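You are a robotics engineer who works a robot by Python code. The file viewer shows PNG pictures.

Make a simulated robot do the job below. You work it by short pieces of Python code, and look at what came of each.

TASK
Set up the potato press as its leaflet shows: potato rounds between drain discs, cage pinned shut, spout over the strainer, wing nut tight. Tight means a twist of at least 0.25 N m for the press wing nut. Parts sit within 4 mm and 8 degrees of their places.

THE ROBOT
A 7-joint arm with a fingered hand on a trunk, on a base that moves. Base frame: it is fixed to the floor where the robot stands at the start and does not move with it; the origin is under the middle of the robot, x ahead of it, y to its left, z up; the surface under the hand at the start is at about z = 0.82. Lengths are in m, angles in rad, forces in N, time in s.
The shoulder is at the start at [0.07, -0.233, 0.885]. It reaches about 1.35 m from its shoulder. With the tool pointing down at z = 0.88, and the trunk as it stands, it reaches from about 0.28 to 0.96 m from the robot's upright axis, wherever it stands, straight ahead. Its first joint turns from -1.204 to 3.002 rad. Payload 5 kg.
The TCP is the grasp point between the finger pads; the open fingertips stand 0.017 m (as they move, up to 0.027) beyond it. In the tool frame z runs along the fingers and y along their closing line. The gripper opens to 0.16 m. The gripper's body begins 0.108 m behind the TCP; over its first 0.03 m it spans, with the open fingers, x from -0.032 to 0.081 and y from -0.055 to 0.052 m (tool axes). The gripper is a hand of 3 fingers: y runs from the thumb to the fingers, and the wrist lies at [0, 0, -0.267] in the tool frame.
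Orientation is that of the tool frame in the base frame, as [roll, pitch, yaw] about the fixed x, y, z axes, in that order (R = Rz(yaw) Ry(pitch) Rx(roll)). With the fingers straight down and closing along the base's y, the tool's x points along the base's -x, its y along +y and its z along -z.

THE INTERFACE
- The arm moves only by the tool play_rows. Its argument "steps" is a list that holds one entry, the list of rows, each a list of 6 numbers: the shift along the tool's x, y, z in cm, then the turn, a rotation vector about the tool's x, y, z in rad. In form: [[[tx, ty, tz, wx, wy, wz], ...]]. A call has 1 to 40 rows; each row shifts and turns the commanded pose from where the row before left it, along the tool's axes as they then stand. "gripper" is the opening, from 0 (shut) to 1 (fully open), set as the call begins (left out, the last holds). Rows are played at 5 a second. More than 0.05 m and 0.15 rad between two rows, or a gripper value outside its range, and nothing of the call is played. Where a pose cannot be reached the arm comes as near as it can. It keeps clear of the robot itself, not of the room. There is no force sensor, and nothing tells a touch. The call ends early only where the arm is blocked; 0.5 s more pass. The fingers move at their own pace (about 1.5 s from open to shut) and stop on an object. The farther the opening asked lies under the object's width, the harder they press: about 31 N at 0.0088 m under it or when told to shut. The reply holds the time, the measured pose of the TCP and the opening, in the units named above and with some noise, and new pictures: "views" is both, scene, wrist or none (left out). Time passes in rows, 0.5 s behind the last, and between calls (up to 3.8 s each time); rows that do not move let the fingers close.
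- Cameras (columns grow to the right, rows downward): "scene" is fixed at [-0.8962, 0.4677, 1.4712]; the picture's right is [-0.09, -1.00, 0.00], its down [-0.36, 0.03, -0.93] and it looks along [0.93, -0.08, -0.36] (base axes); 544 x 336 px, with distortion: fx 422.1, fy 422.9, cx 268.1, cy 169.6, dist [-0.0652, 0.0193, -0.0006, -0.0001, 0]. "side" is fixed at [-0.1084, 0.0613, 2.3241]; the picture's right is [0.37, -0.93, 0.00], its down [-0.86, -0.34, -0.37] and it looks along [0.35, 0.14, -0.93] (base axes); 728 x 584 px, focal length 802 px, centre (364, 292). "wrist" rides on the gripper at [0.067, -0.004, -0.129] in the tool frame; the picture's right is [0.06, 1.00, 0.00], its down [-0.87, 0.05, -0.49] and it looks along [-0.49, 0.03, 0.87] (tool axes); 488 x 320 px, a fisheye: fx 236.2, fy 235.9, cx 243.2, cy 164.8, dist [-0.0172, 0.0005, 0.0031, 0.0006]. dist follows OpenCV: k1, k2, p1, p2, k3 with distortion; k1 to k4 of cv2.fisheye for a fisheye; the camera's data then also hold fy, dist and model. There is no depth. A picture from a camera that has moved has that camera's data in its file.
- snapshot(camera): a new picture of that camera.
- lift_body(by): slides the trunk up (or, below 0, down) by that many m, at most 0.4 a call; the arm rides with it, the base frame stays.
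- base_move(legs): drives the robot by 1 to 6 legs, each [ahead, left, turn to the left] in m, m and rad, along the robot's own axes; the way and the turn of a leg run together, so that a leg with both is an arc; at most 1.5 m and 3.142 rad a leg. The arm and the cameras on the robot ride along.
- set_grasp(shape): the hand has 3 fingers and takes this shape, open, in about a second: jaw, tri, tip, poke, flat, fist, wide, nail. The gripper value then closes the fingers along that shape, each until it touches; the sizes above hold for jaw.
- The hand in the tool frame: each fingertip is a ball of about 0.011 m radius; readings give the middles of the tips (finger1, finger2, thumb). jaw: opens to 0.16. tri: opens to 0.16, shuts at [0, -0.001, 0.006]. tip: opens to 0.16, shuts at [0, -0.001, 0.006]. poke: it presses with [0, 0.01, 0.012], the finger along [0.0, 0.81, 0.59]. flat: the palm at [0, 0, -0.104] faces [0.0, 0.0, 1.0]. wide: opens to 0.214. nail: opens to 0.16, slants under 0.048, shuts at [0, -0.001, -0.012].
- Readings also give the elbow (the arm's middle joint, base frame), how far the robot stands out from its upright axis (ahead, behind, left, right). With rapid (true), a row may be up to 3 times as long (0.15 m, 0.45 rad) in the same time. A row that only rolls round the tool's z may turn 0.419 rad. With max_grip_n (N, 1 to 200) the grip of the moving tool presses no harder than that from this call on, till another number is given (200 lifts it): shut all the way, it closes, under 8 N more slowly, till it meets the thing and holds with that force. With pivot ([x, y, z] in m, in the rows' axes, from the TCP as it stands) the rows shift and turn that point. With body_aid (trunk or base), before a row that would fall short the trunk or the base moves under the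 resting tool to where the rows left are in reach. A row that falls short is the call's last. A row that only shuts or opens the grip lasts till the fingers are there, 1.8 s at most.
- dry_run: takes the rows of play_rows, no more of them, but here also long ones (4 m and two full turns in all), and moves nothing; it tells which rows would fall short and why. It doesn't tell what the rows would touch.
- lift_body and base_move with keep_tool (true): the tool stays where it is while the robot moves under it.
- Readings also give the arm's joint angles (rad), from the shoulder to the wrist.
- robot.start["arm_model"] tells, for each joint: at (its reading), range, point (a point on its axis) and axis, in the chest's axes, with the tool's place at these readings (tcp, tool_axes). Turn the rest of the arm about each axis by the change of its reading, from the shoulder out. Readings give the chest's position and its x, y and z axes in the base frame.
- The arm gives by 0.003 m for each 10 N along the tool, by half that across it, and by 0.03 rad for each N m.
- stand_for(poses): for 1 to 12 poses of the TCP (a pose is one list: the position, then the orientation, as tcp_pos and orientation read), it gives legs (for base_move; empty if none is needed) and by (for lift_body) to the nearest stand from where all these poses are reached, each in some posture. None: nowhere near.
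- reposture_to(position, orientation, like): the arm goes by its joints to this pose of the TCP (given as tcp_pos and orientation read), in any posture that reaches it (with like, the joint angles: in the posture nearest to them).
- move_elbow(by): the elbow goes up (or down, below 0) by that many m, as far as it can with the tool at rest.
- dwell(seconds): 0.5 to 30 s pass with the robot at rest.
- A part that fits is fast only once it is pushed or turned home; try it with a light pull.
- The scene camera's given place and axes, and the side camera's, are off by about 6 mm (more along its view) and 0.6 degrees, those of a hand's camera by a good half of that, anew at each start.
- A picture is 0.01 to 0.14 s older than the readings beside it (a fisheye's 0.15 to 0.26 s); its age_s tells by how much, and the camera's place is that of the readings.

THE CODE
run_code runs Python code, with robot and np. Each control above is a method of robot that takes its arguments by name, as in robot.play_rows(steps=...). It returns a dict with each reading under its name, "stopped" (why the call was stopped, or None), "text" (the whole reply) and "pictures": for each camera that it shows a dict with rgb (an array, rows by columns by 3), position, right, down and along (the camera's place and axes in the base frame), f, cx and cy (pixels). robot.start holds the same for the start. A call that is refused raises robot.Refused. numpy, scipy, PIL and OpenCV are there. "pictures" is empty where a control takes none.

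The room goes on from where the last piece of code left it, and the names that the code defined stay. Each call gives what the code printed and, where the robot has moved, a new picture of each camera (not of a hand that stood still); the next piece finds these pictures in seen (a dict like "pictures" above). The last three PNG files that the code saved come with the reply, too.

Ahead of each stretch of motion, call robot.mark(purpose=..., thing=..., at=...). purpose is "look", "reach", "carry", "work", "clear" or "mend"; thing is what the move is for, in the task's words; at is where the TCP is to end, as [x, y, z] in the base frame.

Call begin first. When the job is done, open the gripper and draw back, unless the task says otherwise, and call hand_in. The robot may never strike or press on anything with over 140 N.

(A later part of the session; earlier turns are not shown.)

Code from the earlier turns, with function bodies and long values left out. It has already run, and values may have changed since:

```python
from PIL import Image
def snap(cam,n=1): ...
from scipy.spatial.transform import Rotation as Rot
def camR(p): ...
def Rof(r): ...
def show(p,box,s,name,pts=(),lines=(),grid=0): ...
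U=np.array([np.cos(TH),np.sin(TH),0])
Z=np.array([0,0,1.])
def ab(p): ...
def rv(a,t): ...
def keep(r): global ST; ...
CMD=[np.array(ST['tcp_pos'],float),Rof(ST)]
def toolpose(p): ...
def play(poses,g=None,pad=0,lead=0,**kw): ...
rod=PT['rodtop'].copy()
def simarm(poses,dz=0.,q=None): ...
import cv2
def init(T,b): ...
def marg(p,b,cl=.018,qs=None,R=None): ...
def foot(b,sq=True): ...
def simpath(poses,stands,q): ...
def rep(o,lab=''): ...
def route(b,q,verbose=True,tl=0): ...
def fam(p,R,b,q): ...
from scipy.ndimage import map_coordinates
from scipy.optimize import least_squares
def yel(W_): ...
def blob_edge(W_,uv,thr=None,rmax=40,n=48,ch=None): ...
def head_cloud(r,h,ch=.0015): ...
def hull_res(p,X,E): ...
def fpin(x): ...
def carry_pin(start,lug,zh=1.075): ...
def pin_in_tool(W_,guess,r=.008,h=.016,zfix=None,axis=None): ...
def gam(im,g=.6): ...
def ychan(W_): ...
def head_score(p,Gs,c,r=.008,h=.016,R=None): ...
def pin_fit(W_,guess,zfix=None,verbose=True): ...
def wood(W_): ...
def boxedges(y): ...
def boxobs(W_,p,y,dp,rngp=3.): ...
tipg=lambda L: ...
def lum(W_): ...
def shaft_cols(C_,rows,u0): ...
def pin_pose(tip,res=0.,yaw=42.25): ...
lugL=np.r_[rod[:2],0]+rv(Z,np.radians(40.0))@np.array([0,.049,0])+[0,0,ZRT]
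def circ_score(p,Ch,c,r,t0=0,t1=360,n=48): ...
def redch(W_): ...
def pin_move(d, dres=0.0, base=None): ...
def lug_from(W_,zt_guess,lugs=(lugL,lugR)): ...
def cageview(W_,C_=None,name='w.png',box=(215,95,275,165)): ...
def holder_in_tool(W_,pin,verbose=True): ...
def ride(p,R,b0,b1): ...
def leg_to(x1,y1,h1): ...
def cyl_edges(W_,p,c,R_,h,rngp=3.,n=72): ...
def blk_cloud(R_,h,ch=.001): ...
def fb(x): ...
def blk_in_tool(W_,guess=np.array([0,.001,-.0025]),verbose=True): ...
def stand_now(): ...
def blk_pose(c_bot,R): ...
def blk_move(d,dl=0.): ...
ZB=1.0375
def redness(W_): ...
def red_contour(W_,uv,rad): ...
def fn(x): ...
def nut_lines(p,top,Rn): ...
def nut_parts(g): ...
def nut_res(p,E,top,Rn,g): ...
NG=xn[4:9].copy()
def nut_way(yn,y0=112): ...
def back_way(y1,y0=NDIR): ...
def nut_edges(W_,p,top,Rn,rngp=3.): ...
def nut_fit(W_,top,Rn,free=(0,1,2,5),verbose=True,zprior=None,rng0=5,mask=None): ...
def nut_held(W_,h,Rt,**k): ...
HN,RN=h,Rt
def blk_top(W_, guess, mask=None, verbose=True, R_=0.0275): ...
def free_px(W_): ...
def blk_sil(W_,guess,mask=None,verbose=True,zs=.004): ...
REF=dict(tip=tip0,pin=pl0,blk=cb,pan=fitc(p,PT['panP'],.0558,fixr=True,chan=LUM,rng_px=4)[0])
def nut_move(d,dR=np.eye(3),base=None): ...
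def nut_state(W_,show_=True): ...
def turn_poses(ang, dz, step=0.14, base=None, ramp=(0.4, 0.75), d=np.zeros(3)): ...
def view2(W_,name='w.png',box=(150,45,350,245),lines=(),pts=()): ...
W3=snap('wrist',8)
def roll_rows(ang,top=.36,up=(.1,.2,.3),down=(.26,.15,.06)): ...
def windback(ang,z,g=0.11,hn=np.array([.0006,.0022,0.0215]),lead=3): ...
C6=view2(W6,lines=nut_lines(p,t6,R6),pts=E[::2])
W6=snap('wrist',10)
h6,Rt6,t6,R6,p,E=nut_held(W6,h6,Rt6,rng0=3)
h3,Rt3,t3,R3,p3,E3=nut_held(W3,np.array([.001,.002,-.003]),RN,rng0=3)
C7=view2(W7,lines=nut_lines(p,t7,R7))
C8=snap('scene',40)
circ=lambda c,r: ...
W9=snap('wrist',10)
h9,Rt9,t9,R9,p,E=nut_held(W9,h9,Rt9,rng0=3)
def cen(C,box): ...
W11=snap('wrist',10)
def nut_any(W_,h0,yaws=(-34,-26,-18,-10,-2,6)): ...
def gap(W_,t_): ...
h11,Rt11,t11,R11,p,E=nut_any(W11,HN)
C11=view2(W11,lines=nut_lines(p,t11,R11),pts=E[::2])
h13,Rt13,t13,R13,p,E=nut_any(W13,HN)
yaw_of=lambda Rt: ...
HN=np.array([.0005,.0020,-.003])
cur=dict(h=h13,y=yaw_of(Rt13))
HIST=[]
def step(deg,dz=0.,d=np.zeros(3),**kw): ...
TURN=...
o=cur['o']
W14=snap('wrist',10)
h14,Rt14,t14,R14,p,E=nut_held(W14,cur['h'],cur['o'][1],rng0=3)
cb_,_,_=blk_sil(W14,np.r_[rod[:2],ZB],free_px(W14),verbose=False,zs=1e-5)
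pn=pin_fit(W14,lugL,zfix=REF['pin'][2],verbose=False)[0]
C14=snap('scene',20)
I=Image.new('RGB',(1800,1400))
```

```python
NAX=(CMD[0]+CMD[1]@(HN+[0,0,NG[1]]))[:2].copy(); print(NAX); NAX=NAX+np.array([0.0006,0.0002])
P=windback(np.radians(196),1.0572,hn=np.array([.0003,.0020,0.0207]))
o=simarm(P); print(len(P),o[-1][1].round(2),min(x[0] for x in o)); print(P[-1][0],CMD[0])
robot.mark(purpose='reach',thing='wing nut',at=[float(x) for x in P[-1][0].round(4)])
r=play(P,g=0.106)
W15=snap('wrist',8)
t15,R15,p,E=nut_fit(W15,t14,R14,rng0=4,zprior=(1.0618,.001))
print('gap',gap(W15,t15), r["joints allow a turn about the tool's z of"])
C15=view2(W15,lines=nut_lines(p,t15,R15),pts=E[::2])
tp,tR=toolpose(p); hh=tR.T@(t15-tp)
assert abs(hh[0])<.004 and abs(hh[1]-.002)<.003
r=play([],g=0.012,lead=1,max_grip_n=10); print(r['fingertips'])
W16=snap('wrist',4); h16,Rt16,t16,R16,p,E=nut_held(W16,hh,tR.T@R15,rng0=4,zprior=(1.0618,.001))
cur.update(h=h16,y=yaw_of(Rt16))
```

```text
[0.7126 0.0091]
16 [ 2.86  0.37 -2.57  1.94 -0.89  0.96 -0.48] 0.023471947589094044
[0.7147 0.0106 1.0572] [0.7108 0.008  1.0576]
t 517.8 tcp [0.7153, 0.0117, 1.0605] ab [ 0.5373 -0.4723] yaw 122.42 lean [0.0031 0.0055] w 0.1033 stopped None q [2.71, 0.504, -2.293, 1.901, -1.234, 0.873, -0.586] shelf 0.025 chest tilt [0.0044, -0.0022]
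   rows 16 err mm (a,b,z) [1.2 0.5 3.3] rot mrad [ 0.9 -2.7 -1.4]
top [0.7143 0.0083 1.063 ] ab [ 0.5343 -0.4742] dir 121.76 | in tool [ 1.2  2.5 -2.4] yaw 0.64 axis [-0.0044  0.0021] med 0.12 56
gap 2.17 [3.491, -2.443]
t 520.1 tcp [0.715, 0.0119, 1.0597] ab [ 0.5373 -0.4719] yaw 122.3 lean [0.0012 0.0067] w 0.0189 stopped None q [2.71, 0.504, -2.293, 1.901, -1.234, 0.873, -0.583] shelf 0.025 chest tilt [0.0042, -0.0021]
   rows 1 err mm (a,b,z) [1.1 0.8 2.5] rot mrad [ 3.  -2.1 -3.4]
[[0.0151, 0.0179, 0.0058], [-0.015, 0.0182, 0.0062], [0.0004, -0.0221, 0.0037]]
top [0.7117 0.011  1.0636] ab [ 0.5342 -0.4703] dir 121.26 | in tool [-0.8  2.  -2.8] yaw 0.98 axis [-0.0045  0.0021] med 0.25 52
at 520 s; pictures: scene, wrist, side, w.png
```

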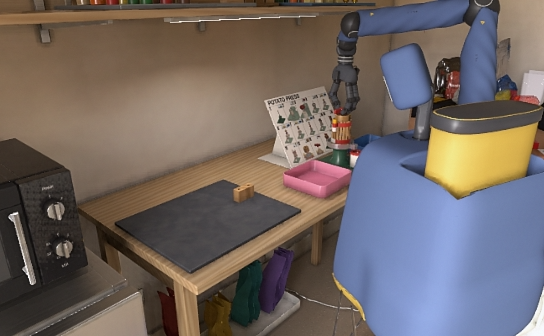

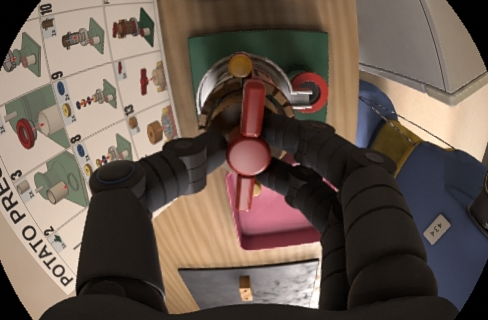

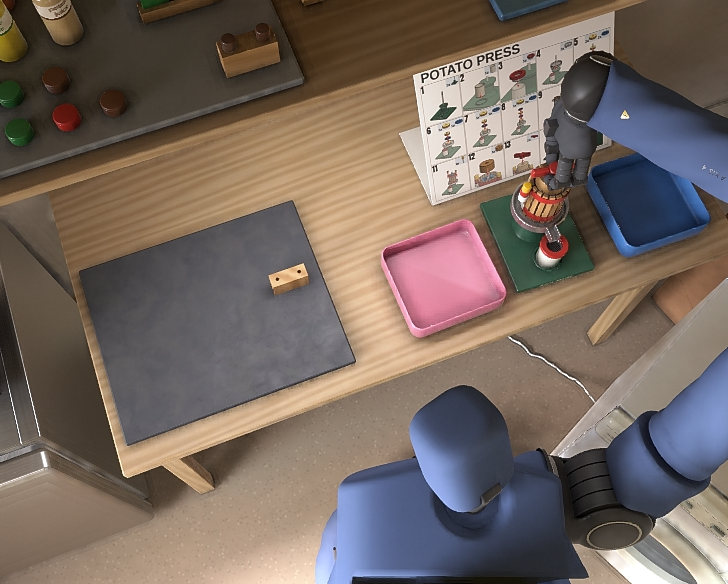

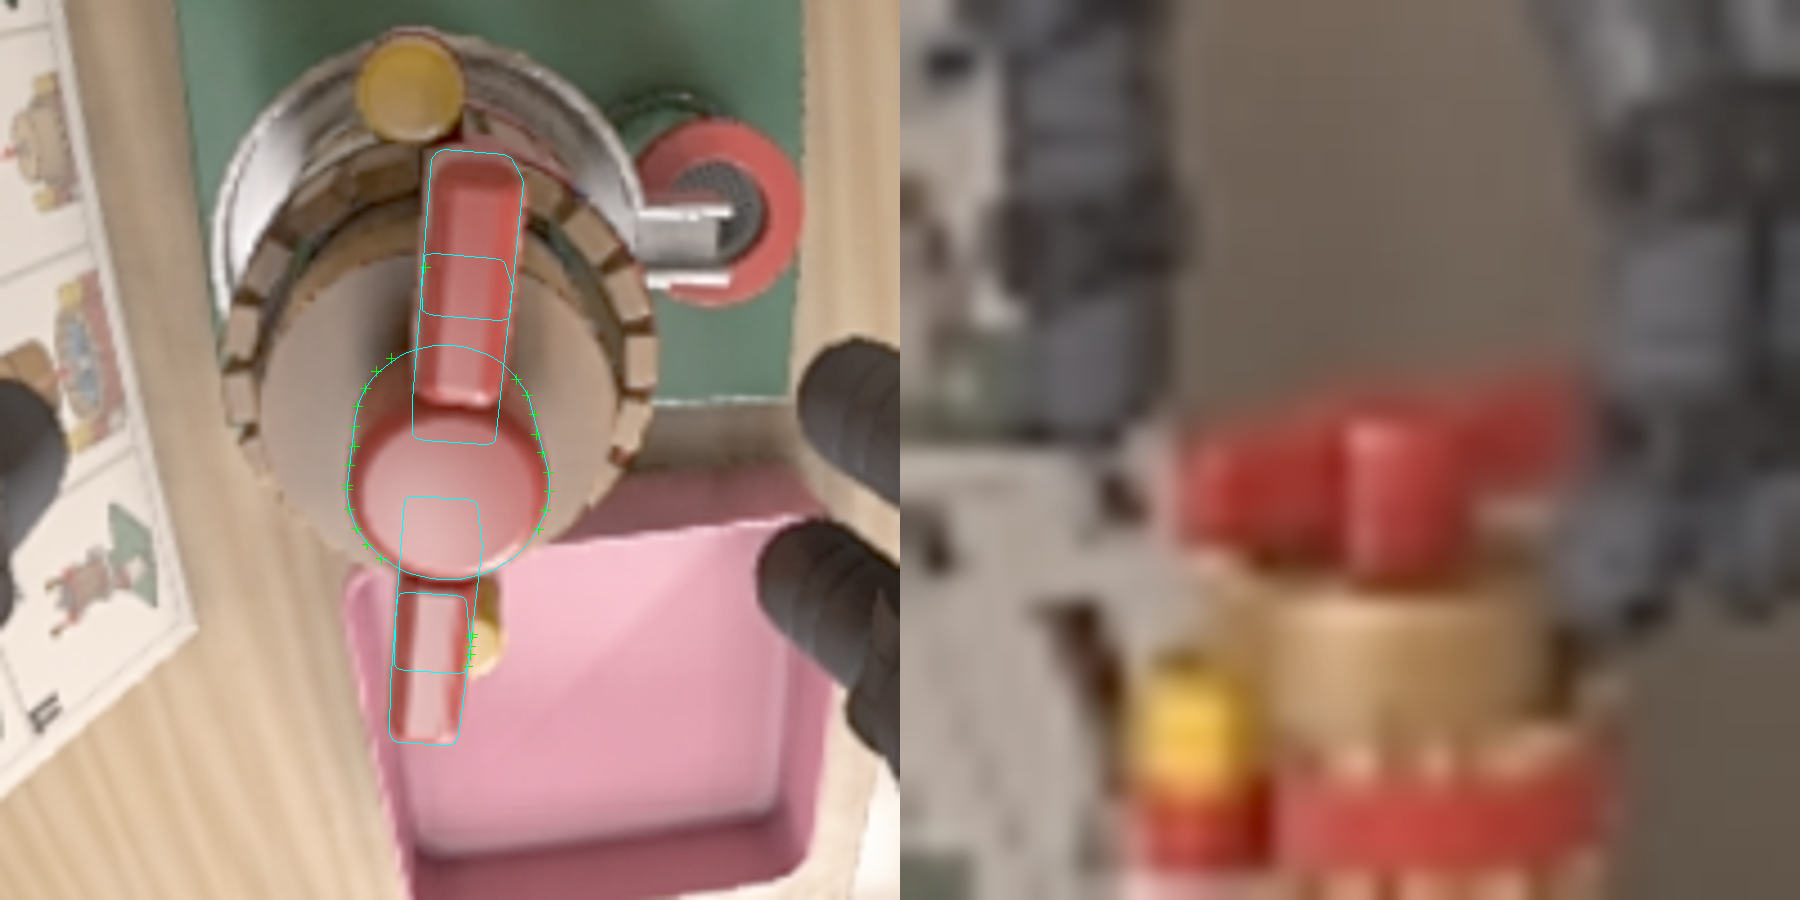

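```python
HN=np.array([.0003,.0020,-.003])
def step(deg,dz=0.,d=np.zeros(3),zp=1.0615,**kw):
    P=turn_poses(np.radians(deg),dz,step=0.149,ramp=(0.75,),d=d)
    r=play(P,pad=1,**kw); W_=snap('wrist',3)
    best=None
    for y in (cur['y']-deg*.9,cur['y']-deg*.6,cur['y']-deg*.3,cur['y'],cur['y']+7):
        try: o=nut_held(W_,cur['h'],rv(Z,np.radians(y-3.7))@RN,rng0=5,verbose=False,zprior=(zp,.002))
        except Exception as e: continue
        e=nut_res(o[4],o[5],o[2],o[3],NG); sc=(np.abs(e)<.6).sum()
        if best is None or sc>best[0]: best=(sc,o)
    o=nut_held(W_,best[1][0],best[1][1],rng0=3,zprior=(zp,.002)); y=yaw_of(o[1]); dy=y-cur['y']; cur.update(h=o[0],y=y,o=o,W=W_)
    HIST.append((deg,y,r['fingertips'])); print('   step',deg,'in-tool yaw',round(y,1),'change',round(dy,1),'tips y',[f[1] for f in r['fingertips']],'left',r["joints allow a turn about the tool's z of"][0])
    return dy,r
robot.mark(purpose='work',thing='wing nut',at=[float(x) for x in CMD[0].round(4)])
for i in range(7):
    left=np.degrees(2.95-ST['joint angles'][6])
    if left<12: break
    deg=min(29.5 if cur['y']>-8 else 21,left)
    dy,r=step(deg); TURN+=deg+dy
    if dy<-4 or cur['y']<-30 or r['stopped']: break
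o=cur['o']; C16=view2(cur['W'],lines=nut_lines(o[4],o[2],o[3]),pts=o[5][::2]); print(TURN)
```

```text
t 521.2 tcp [0.7148, 0.0113, 1.0593] ab [ 0.5367 -0.4722] yaw 93.25 lean [0.0025 0.0011] w 0.019 stopped None q [2.679, 0.522, -2.243, 1.895, -1.292, 0.855, -0.093] shelf 0.023 chest tilt [0.0043, -0.0024]
   rows 5 err mm (a,b,z) [0.8 1.5 2.1] rot mrad [-0.2  0.8  4.4]
top [0.7139 0.0122 1.0614] ab [ 0.5367 -0.471 ] dir 93.12 | in tool [-0.5  2.  -1.4] yaw 0.09 axis [0.0003 0.0001] med 0.27 74
   step 29.5 in-tool yaw 0.1 change -0.9 tips y [0.0179, 0.0167, -0.0221] left 3.142
t 522.4 tcp [0.7139, 0.0116, 1.0604] ab [ 0.5362 -0.4714] yaw 63.63 lean [0.0019 0.0002] w 0.0188 stopped None q [2.651, 0.539, -2.197, 1.892, -1.342, 0.838, 0.412] shelf 0.021 chest tilt [0.0045, -0.0023]
   rows 5 err mm (a,b,z) [1.1 3.  3.2] rot mrad [1.1 1.1 2.3]
top [0.712  0.0087 1.0672] ab [ 0.5329 -0.4722] dir 64.36 | in tool [ 3.   1.4 -5.7] yaw -0.75 axis [0.0003 0.0001] med 0.21 94
   step 29.5 in-tool yaw -0.8 change -0.8 tips y [0.0164, 0.0162, -0.0221] left 2.618
t 523.6 tcp [0.7145, 0.0103, 1.06] ab [ 0.5358 -0.4728] yaw 33.95 lean [ 0.0028 -0.0024] w 0.0188 stopped None q [2.662, 0.534, -2.213, 1.894, -1.328, 0.843, 0.932] shelf 0.022 chest tilt [0.0042, -0.0021]
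   rows 5 err mm (a,b,z) [1.6 1.8 2.8] rot mrad [-0.4  0.7 -0.8]
top [0.713  0.01   1.0631] ab [ 0.5345 -0.472 ] dir 36.94 | in tool [ 1.1  1.2 -3.1] yaw -2.96 axis [-0.      0.0002] med 0.3 82
   step 29.5 in-tool yaw -3.0 change -2.2 tips y [0.0164, 0.0171, -0.0221] left 2.094
t 524.8 tcp [0.7125, 0.0104, 1.0604] ab [ 0.5344 -0.4714] yaw 4.67 lean [-0.0006 -0.0047] w 0.0185 stopped None q [2.669, 0.529, -2.225, 1.895, -1.318, 0.852, 1.443] shelf 0.023 chest tilt [0.0043, -0.0019]
   rows 5 err mm (a,b,z) [1.2 3.  3.2] rot mrad [0.4 3.  3.1]
top [0.7124 0.0098 1.0635] ab [ 0.534  -0.4717] dir 15.09 | in tool [ 1.5  0.6 -4.3] yaw -10.32 axis [-0.0003 -0.0004] med 0.3 87
   step 29.5 in-tool yaw -10.3 change -7.4 tips y [0.0158, 0.0184, -0.0221] left 1.571
1626.4432793545795
at 525 s; pictures: scene, wrist, side, w.png
```

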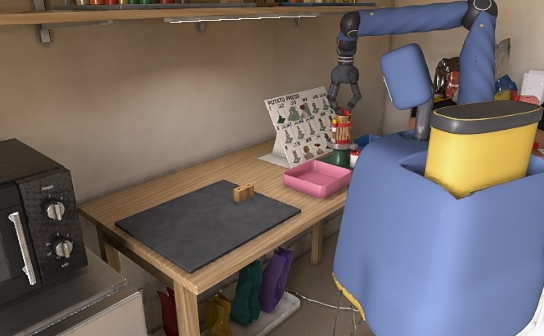

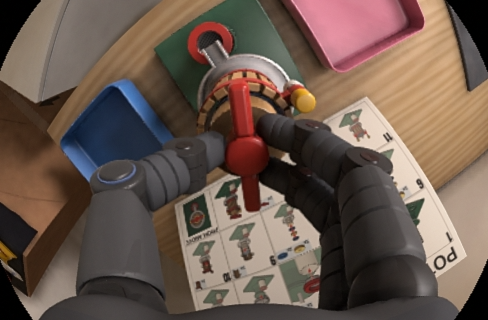

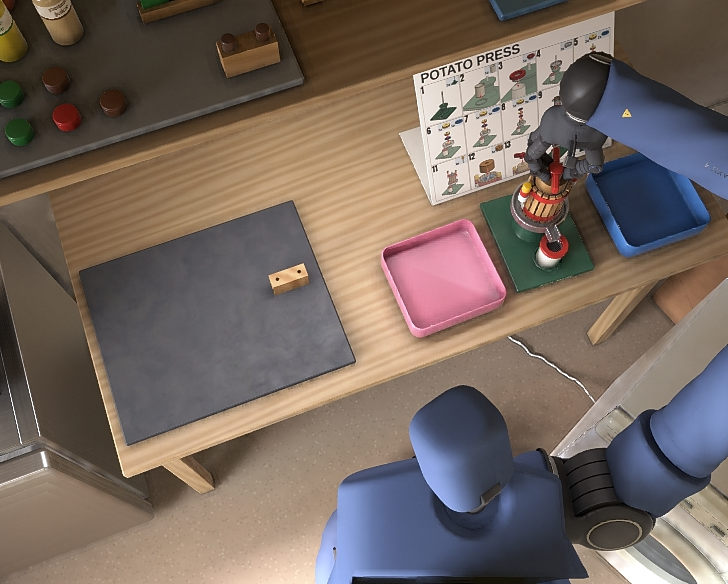

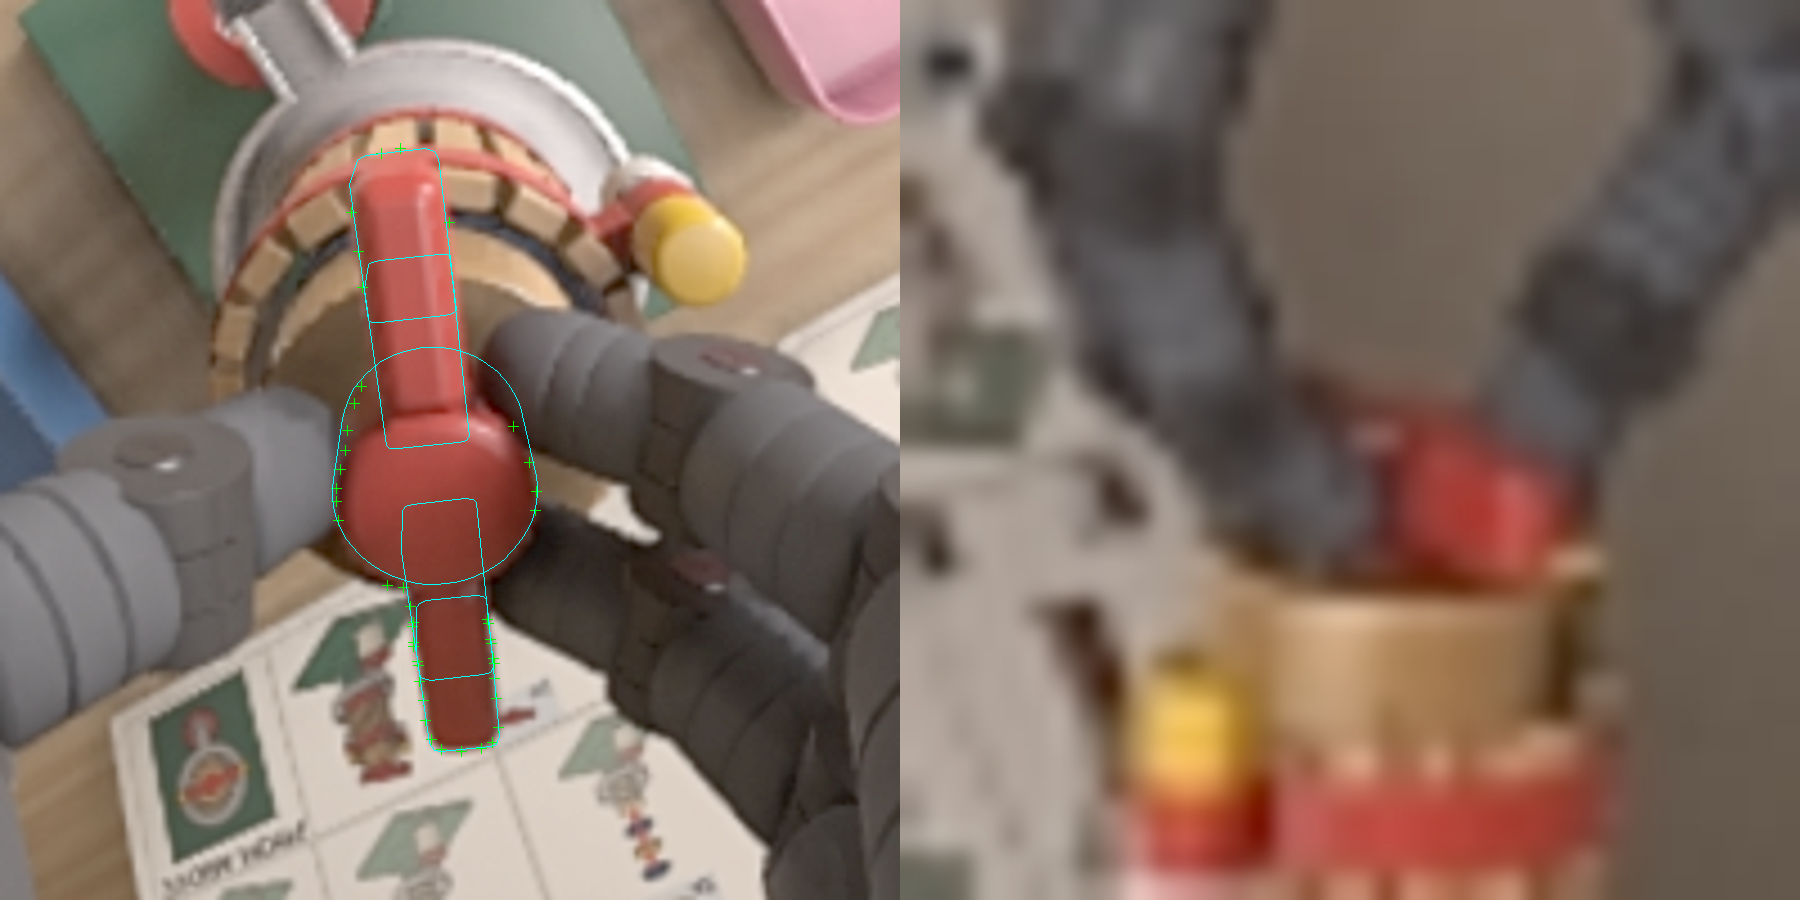

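```python
WA=snap('wrist',8); CMDA=[CMD[0].copy(),CMD[1].copy()]
dy,r=step(12); TURN+=12+dy
WB=snap('wrist',8)
o=cur['o']; C16=view2(cur['W'],lines=nut_lines(o[4],o[2],o[3]),pts=o[5][::2]); print(TURN)
```

```text
t 525.6 tcp [0.712, 0.0105, 1.0604] ab [ 0.5341 -0.471 ] yaw -7.02 lean [-0.0002 -0.0016] w 0.019 stopped None q [2.653, 0.541, -2.196, 1.895, -1.344, 0.84, 1.648] shelf 0.023 chest tilt [0.0043, -0.0018]
   rows 3 err mm (a,b,z) [1.2 3.2 3.2] rot mrad [ 2.2 -0.1  8.3]
top [0.711  0.0097 1.0642] ab [ 0.5328 -0.4709] dir 4.97 | in tool [ 1.5  0.4 -4.2] yaw -12.0 axis [0.0002 0.0003] med 0.21 72
   step 12 in-tool yaw -12.0 change -1.7 tips y [0.0158, 0.0186, -0.0232] left 1.222
1636.7548628455643
at 526 s; pictures: scene, wrist, side, w.png
```

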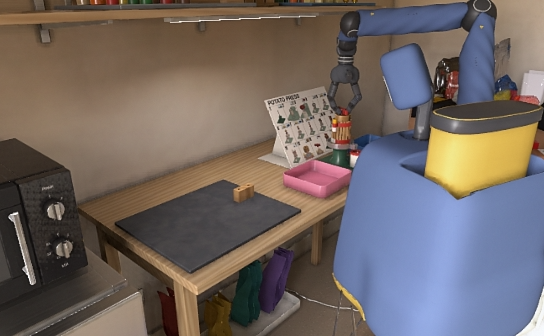

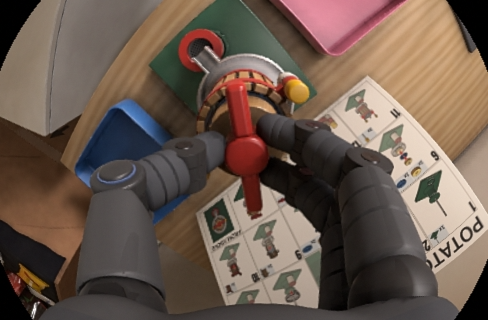

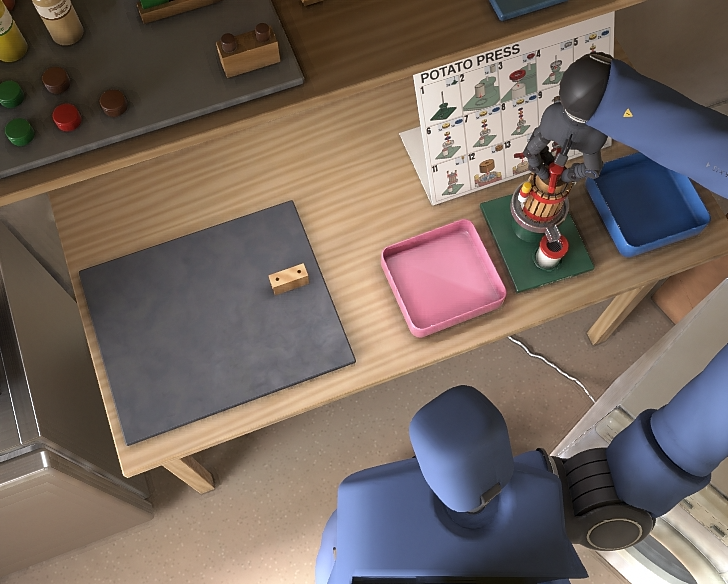

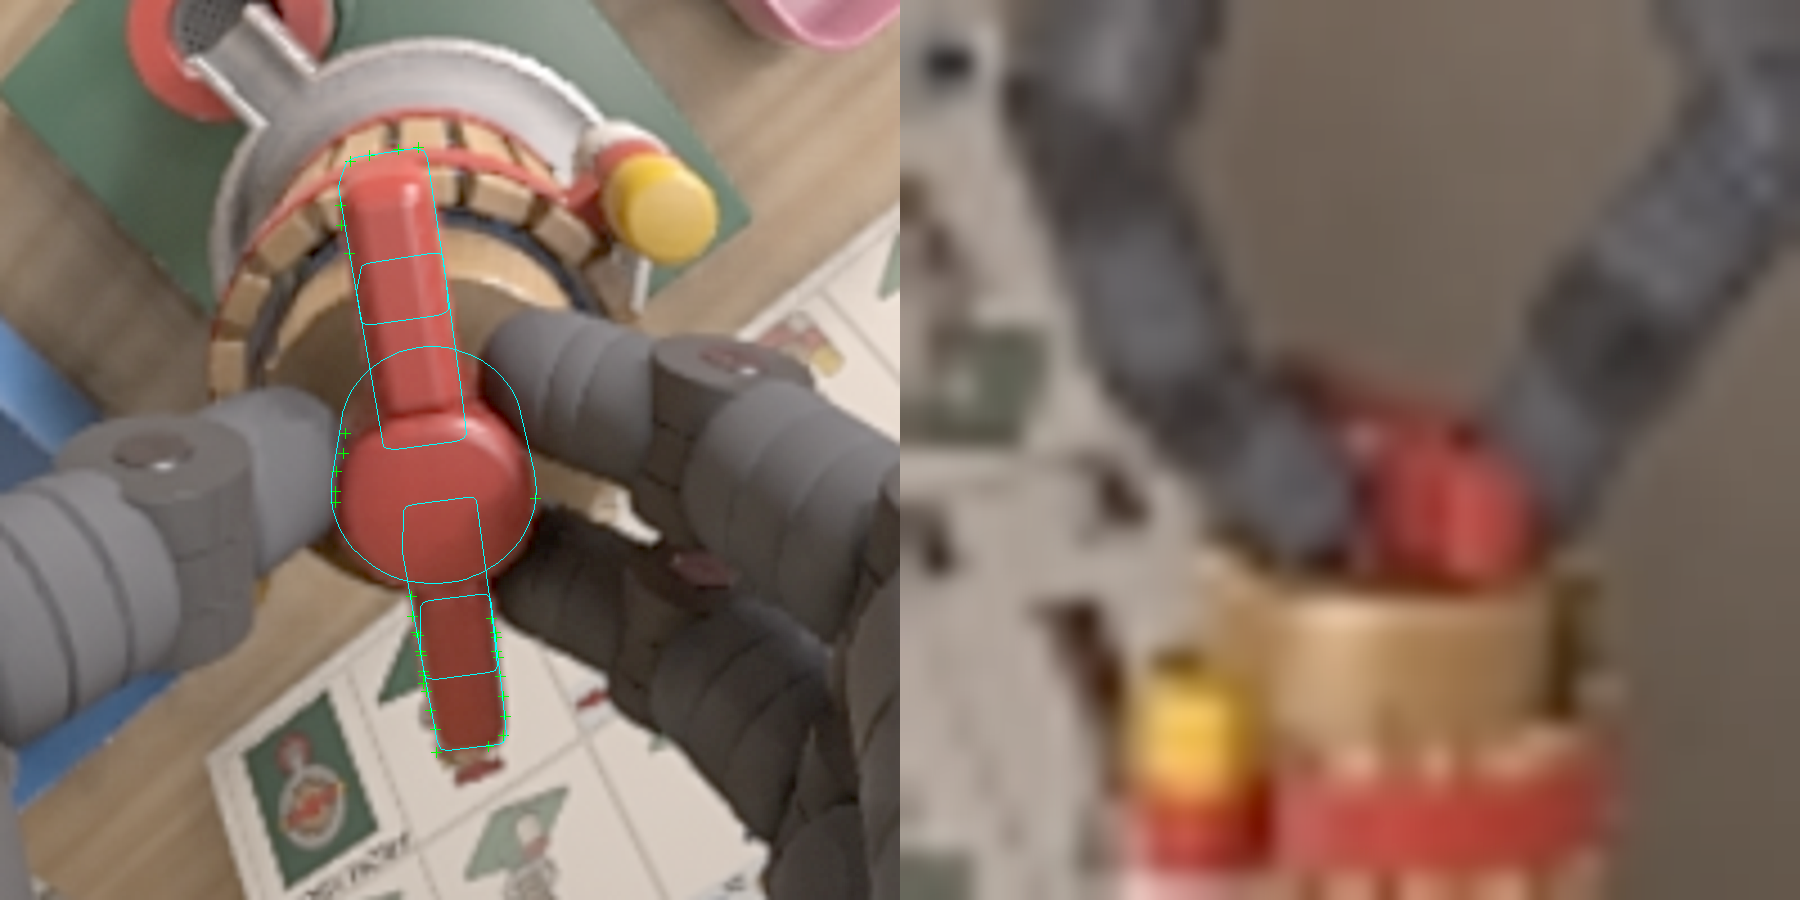

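```python
WS=[WA,WB]
for i in range(4):
    dy,r=step(15); TURN+=15+dy; WS.append(snap('wrist',8))
    er=Rot.from_matrix(Rof(r)@CMD[1].T).as_rotvec()[2]
    if dy<-5 or cur['y']<-26 or er>0.018 or r['stopped']: break
o=cur['o']; C16=view2(cur['W'],lines=nut_lines(o[4],o[2],o[3]),pts=o[5][::2]); print(TURN)
```

```text
t 526.8 tcp [0.7118, 0.0108, 1.0601] ab [ 0.5341 -0.4706] yaw -22.26 lean [0.0015 0.0011] w 0.0193 stopped None q [2.683, 0.525, -2.241, 1.902, -1.292, 0.855, 1.927] shelf 0.026 chest tilt [0.0041, -0.0015]
   rows 4 err mm (a,b,z) [1.6 3.1 2.9] rot mrad [ 2.6 -3.9  4.1]
top [0.7149 0.0111 1.0596] ab [ 0.5366 -0.4724] dir 178.61 | in tool [-3.4  0.4  0.7] yaw -20.77 axis [-0.0004 -0.0005] med 0.27 67
   step 15 in-tool yaw -20.8 change -8.8 tips y [0.0151, 0.0198, -0.0225] left 1.047
1642.99344571024
at 527 s; pictures: scene, wrist, side, w.png
```

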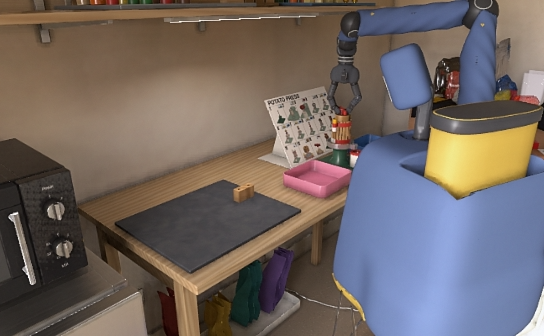

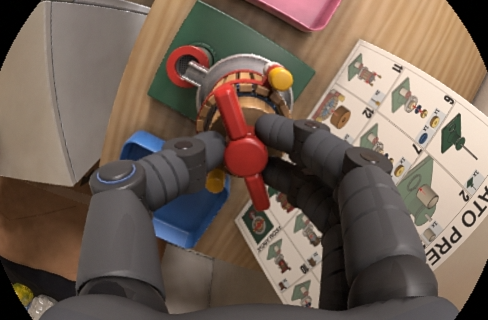

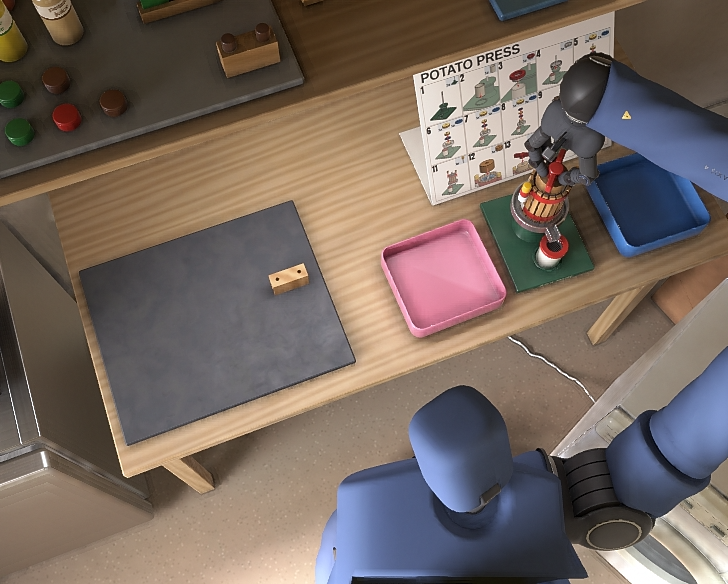

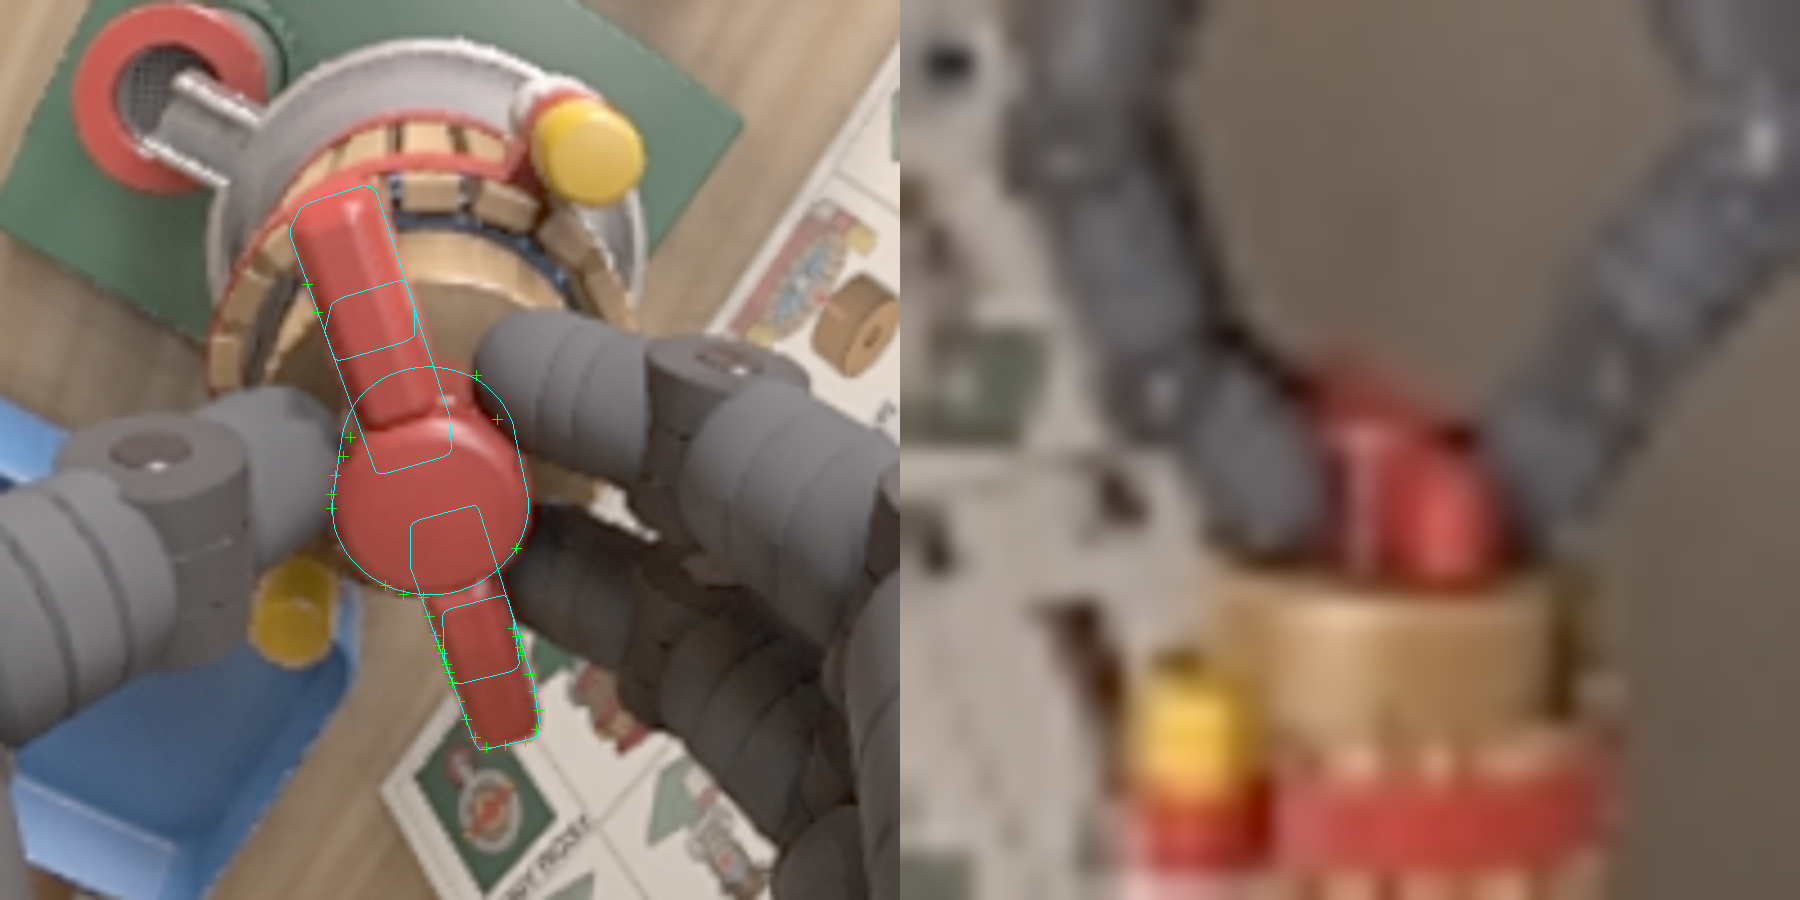

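```python
Wc=WS[-1]; print({k:v for k,v in Wc.items() if k not in('rgb','f32')})
Kf=np.array([[Wc['f'],0,Wc['cx']],[0,Wc['fy'],Wc['cy']],[0,0,1.]]); Df=np.array(Wc['dist'],float)[:4]
def fe_rays(uv):
    x=(uv[:,0]-Kf[0,2])/Kf[0,0]; y=(uv[:,1]-Kf[1,2])/Kf[1,1]; td=np.hypot(x,y)+1e-12; th=td.copy()
    for _ in range(8): th=td/(1+Df[0]*th**2+Df[1]*th**4+Df[2]*th**6+Df[3]*th**8)
    return np.c_[np.sin(th)*x/td,np.sin(th)*y/td,np.cos(th)]
def fe_proj(X):
    r_=np.hypot(X[:,0],X[:,1])+1e-12; th=np.arctan2(r_,X[:,2]); td=th*(1+Df[0]*th**2+Df[1]*th**4+Df[2]*th**6+Df[3]*th**8)
    return np.c_[Kf[0,2]+Kf[0,0]*td*X[:,0]/r_,Kf[1,2]+Kf[1,1]*td*X[:,1]/r_]
_gu,_gv=np.meshgrid(np.arange(488.),np.arange(320.)); _RAYS=fe_rays(np.c_[_gu.ravel(),_gv.ravel()])
HM=np.ones((320,488),np.uint8)
cv2.fillPoly(HM,[np.array([[70,320],[78,165],[160,132],[205,122],[205,72],[262,72],[262,105],[330,112],[405,145],[450,290],[488,290],[488,320]])],0); HM[298:]=0
HM[np.hypot(_gu-243,_gv-165)>250]=0
def relrot(A,B,dbg=None):
    RA,RB=camR(A),camR(B); R0=RB.T@RA; t0=RB.T@(np.array(A['position'])-np.array(B['position']))
    dw=_RAYS@RA.T; s=np.clip((0.84-A['position'][2])/np.minimum(dw[:,2],-.25),.15,1.5)
    m=fe_proj((_RAYS*s[:,None])@R0.T+t0).astype(np.float32); mx,my=m[:,0].reshape(320,488),m[:,1].reshape(320,488)
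    def nz(W_):
        g=(W_['f32']@[.3,.59,.11]).astype(np.float32); g=np.log(g+20); g=g-cv2.GaussianBlur(g,(0,0),6); return g
    a=nz(A); b=cv2.remap(nz(B),mx,my,cv2.INTER_CUBIC); ok=cv2.erode(HM&cv2.remap(HM,mx,my,cv2.INTER_NEAREST),np.ones((13,13),np.uint8),borderValue=0)
    u8=lambda g:np.clip(128+g*230,0,255).astype(np.uint8); a,b=u8(a),u8(b)
    pa=cv2.goodFeaturesToTrack(a,500,.01,6,mask=ok,blockSize=7)
    pb,st,er=cv2.calcOpticalFlowPyrLK(a,b,pa,None,winSize=(13,13),maxLevel=2); pa2,st2,_=cv2.calcOpticalFlowPyrLK(b,a,pb,None,winSize=(13,13),maxLevel=2)
    g=(st.ravel()>0)&(st2.ravel()>0)&(np.linalg.norm(pa2-pa,axis=2).ravel()<.25); pa=pa[g,0].astype(float); pb=pb[g,0].astype(float)
    pB=np.c_[map_coordinates(mx,[pb[:,1],pb[:,0]],order=1),map_coordinates(my,[pb[:,1],pb[:,0]],order=1)]
    ra,rb=fe_rays(pa),fe_rays(pB); iv0=1/map_coordinates(s.reshape(320,488),[pa[:,1],pa[:,0]],order=1)
    def res(x,full=False):
        R=Rot.from_rotvec(x[:3]/1000).as_matrix()@R0; t=t0+x[3:]/1000; d=ra@R.T
        P0=d+iv0[:,None]*t; n0=np.linalg.norm(P0,axis=1)[:,None]; e=(rb-P0/n0)*236; Jd=(t-(P0/n0)*((P0/n0)@t)[:,None])/n0*236*1.2
        k=(Jd*e).sum(1)/((Jd*Jd).sum(1)+.2**2); rr=np.sqrt((((e-Jd*k[:,None])/.2)**2).sum(1)+k**2+1e-9)
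        return (R,rr) if full else np.r_[rr,x[3:]/1.5*.3]
    so=least_squares(res,np.zeros(6)+.01,loss='cauchy',f_scale=1.); R,rr=res(so.x,True)
    w=RB@Rot.from_matrix(R.T).as_rotvec()
    if dbg: show(A,(0,0,488,320),3,dbg,pts=pa[rr<1.5])
    return -w[2],len(pa),(rr<1.5).mean(),so.x.round(1),(1000*ab(w)).round(1)
for A,B,c in ((WS[0],WS[1],12),(WS[1],WS[2],15),(WS[0],WS[2],27)):
    o=relrot(A,B,'w.png' if c==15 else None); print(c,'give mrad',round(1000*(np.radians(c)-o[0]),2),o[1:])
```

```text
{'position': array([0.6478, 0.0332, 1.189 ]), 'right': array([0.3188, 0.9478, 0.0018]), 'down': array([ 0.8245, -0.2782,  0.4929]), 'along': array([ 0.4677, -0.1557, -0.8701]), 'f': 236.2, 'cx': 243.2, 'cy': 164.8, 'fy': 235.9, 'dist': array([-0.0172,  0.0005,  0.0031,  0.0006]), 'model': 'fisheye', 'age_s': 0.191}
12 give mrad 33.36 (52, np.float64(0.6346153846153846), array([-4.1, -7.2, 30.4, -4.9, -0.7, -3.2]), array([-2.9,  4.1]))
15 give mrad -43.65 (65, np.float64(0.5846153846153846), array([  3.1,  17.8, -37.7,  -5.6,   1.8,   1.9]), array([-0.3, -6.1]))
27 give mrad -10.1 (24, np.float64(0.6666666666666666), array([ 7.4, 14.5, -4.7, -3.9,  5.1, -6. ]), array([-9.6,  0.8]))
at 527 s; pictures: w.png
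```

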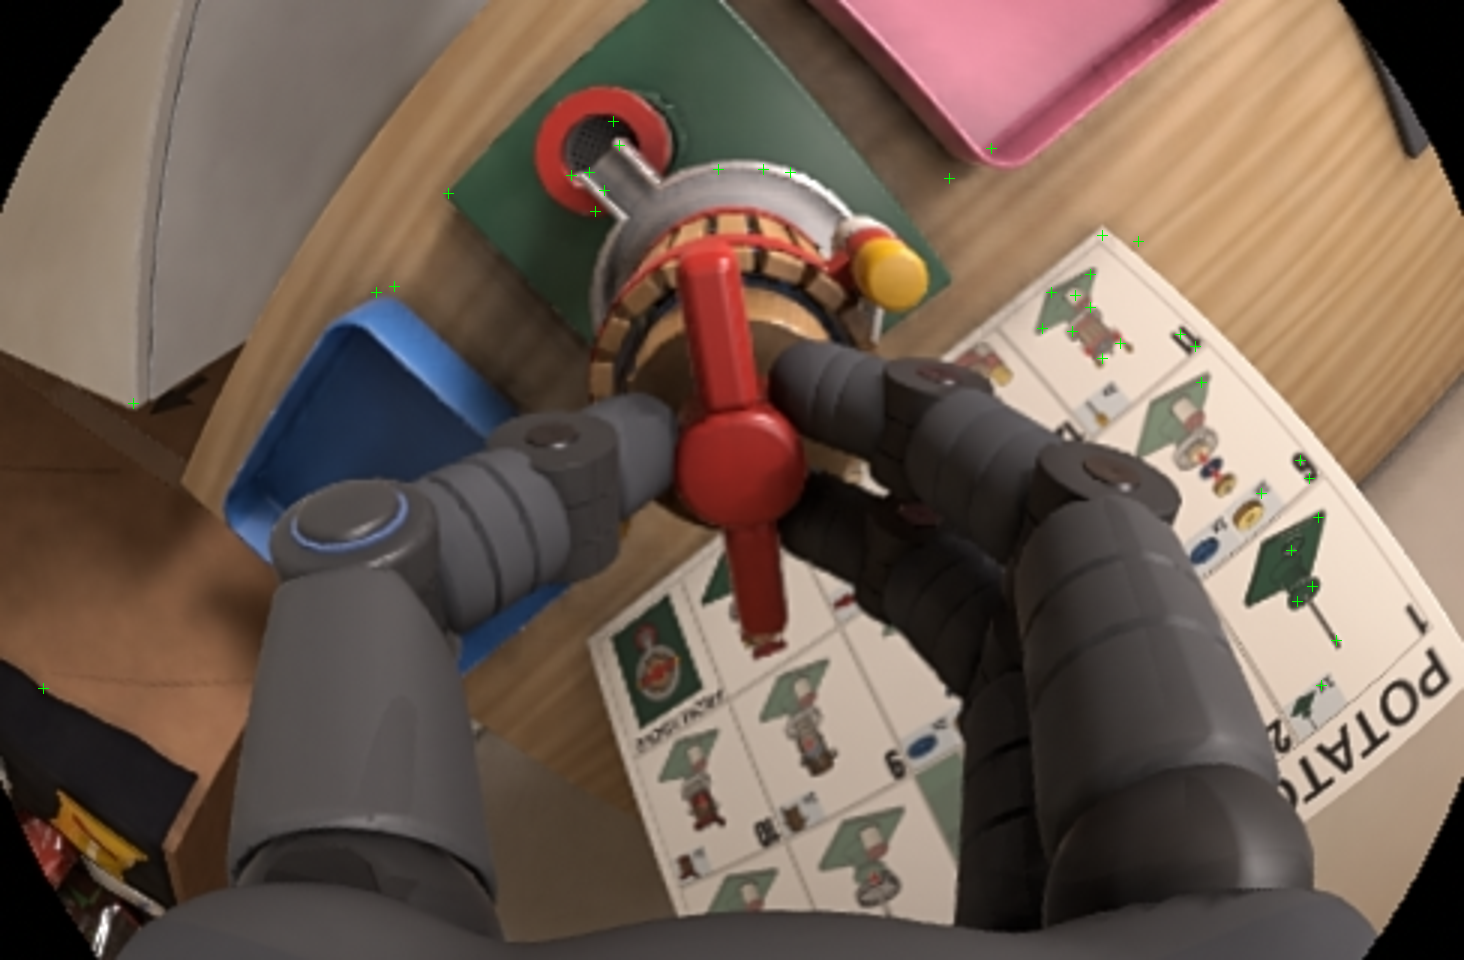

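```python
HM=np.ones((320,488),np.uint8)
cv2.fillPoly(HM,[np.array([[68,320],[78,180],[92,155],[160,130],[200,122],[200,72],[262,72],[262,105],[330,112],[405,145],[448,290],[488,290],[488,320],[312,320],[312,235],[280,205],[275,220],[235,220],[228,175],[205,200],[165,215],[172,320]])],0); HM[296:]=0
HM[np.hypot(_gu-243,_gv-165)>255]=0
def smallrot(A,B):
    """pose change between two pictures from nearly one pose: direct alignment, table-plane depth"""
    RA=camR(A); dw=_RAYS@RA.T; s=np.clip((0.85-A['position'][2])/np.minimum(dw[:,2],-.25),.15,1.5)
    def nz(W_):
        g=np.log((W_['f32']@[.3,.59,.11]).astype(np.float32)+20); return cv2.GaussianBlur(g,(0,0),.8)-cv2.GaussianBlur(g,(0,0),5)
    a,b=nz(A),nz(B); gm=np.hypot(*np.gradient(a)); ok=(cv2.erode(HM,np.ones((13,13),np.uint8),borderValue=0)>0)&(gm>.006)
    X=(_RAYS*s[:,None])[ok.ravel()]; av=a[ok]; bs=spline_filter(b,3)
    def res(x):
        m=fe_proj(X@Rot.from_rotvec(x[:3]/1000).as_matrix().T+x[3:]/1000); return map_coordinates(bs,[m[:,1],m[:,0]],order=3,prefilter=False)-av
    so=least_squares(lambda x:res(x-10),np.full(6,10.),loss='cauchy',f_scale=.01,diff_step=1e-2); x=so.x-10
    w=-RA@x[:3]; t=-RA@x[3:]
    return 'turn (a,b,z ccw) mrad',np.r_[ab(w),w[2]].round(2),'cam shift mm',np.r_[ab(t),t[2]].round(2),'res',np.median(np.abs(so.fun)).round(4),len(av)
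from scipy.ndimage import spline_filter
WC=snap('wrist',10); print(smallrot(WS[2],WC))
o=nut_held(WC,cur['h'],cur['o'][1],rng0=3,zprior=(1.0615,.001))
robot.mark(purpose='work',thing='wing nut',at=[float(x) for x in CMD[0].round(4)])
r=play([],g=0.006,lead=4,max_grip_n=24); print(r['fingertips'])
WD=snap('wrist',10); print(smallrot(WC,WD))
o=nut_held(WD,o[0],o[1],rng0=5,zprior=(1.0615,.001)); cur.update(h=o[0],y=yaw_of(o[1]),o=o,W=WD)
C16=view2(cur['W'],lines=nut_lines(o[4],o[2],o[3]),pts=o[5][::2])
```

```text
('turn (a,b,z ccw) mrad', array([-0.01, -0.  , -0.  ]), 'cam shift mm', array([-0.,  0., -0.]), 'res', np.float64(0.0007), 50073)
top [0.7152 0.011  1.0592] ab [ 0.5368 -0.4727] dir 178.67 | in tool [-3.7  0.4  1.1] yaw -20.82 axis [-0.0004 -0.0005] med 0.28 67
t 527.7 tcp [0.7116, 0.0108, 1.0596] ab [ 0.534  -0.4705] yaw -22.32 lean [-0.0014 -0.0033] w 0.0192 stopped None q [2.681, 0.52, -2.243, 1.899, -1.295, 0.859, 1.923] shelf 0.024 chest tilt [0.004, -0.0015]
   rows 4 err mm (a,b,z) [1.4 3.3 2.4] rot mrad [1.3 1.2 3.1]
[[0.0152, 0.014, 0.0051], [-0.0143, 0.0186, 0.0053], [0.0006, -0.0221, 0.0038]]
('turn (a,b,z ccw) mrad', array([0.52, 3.52, 0.12]), 'cam shift mm', array([ 0.34, -0.13, -0.45]), 'res', np.float64(0.0029), 50053)
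top [0.7164 0.0096 1.059 ] ab [ 0.5367 -0.4745] dir 177.15 | in tool [-4.5  0.8  1.2] yaw -19.41 axis [-0.0005 -0.0005] med 0.2 65
at 528 s; pictures: scene, wrist, side, w.png
```

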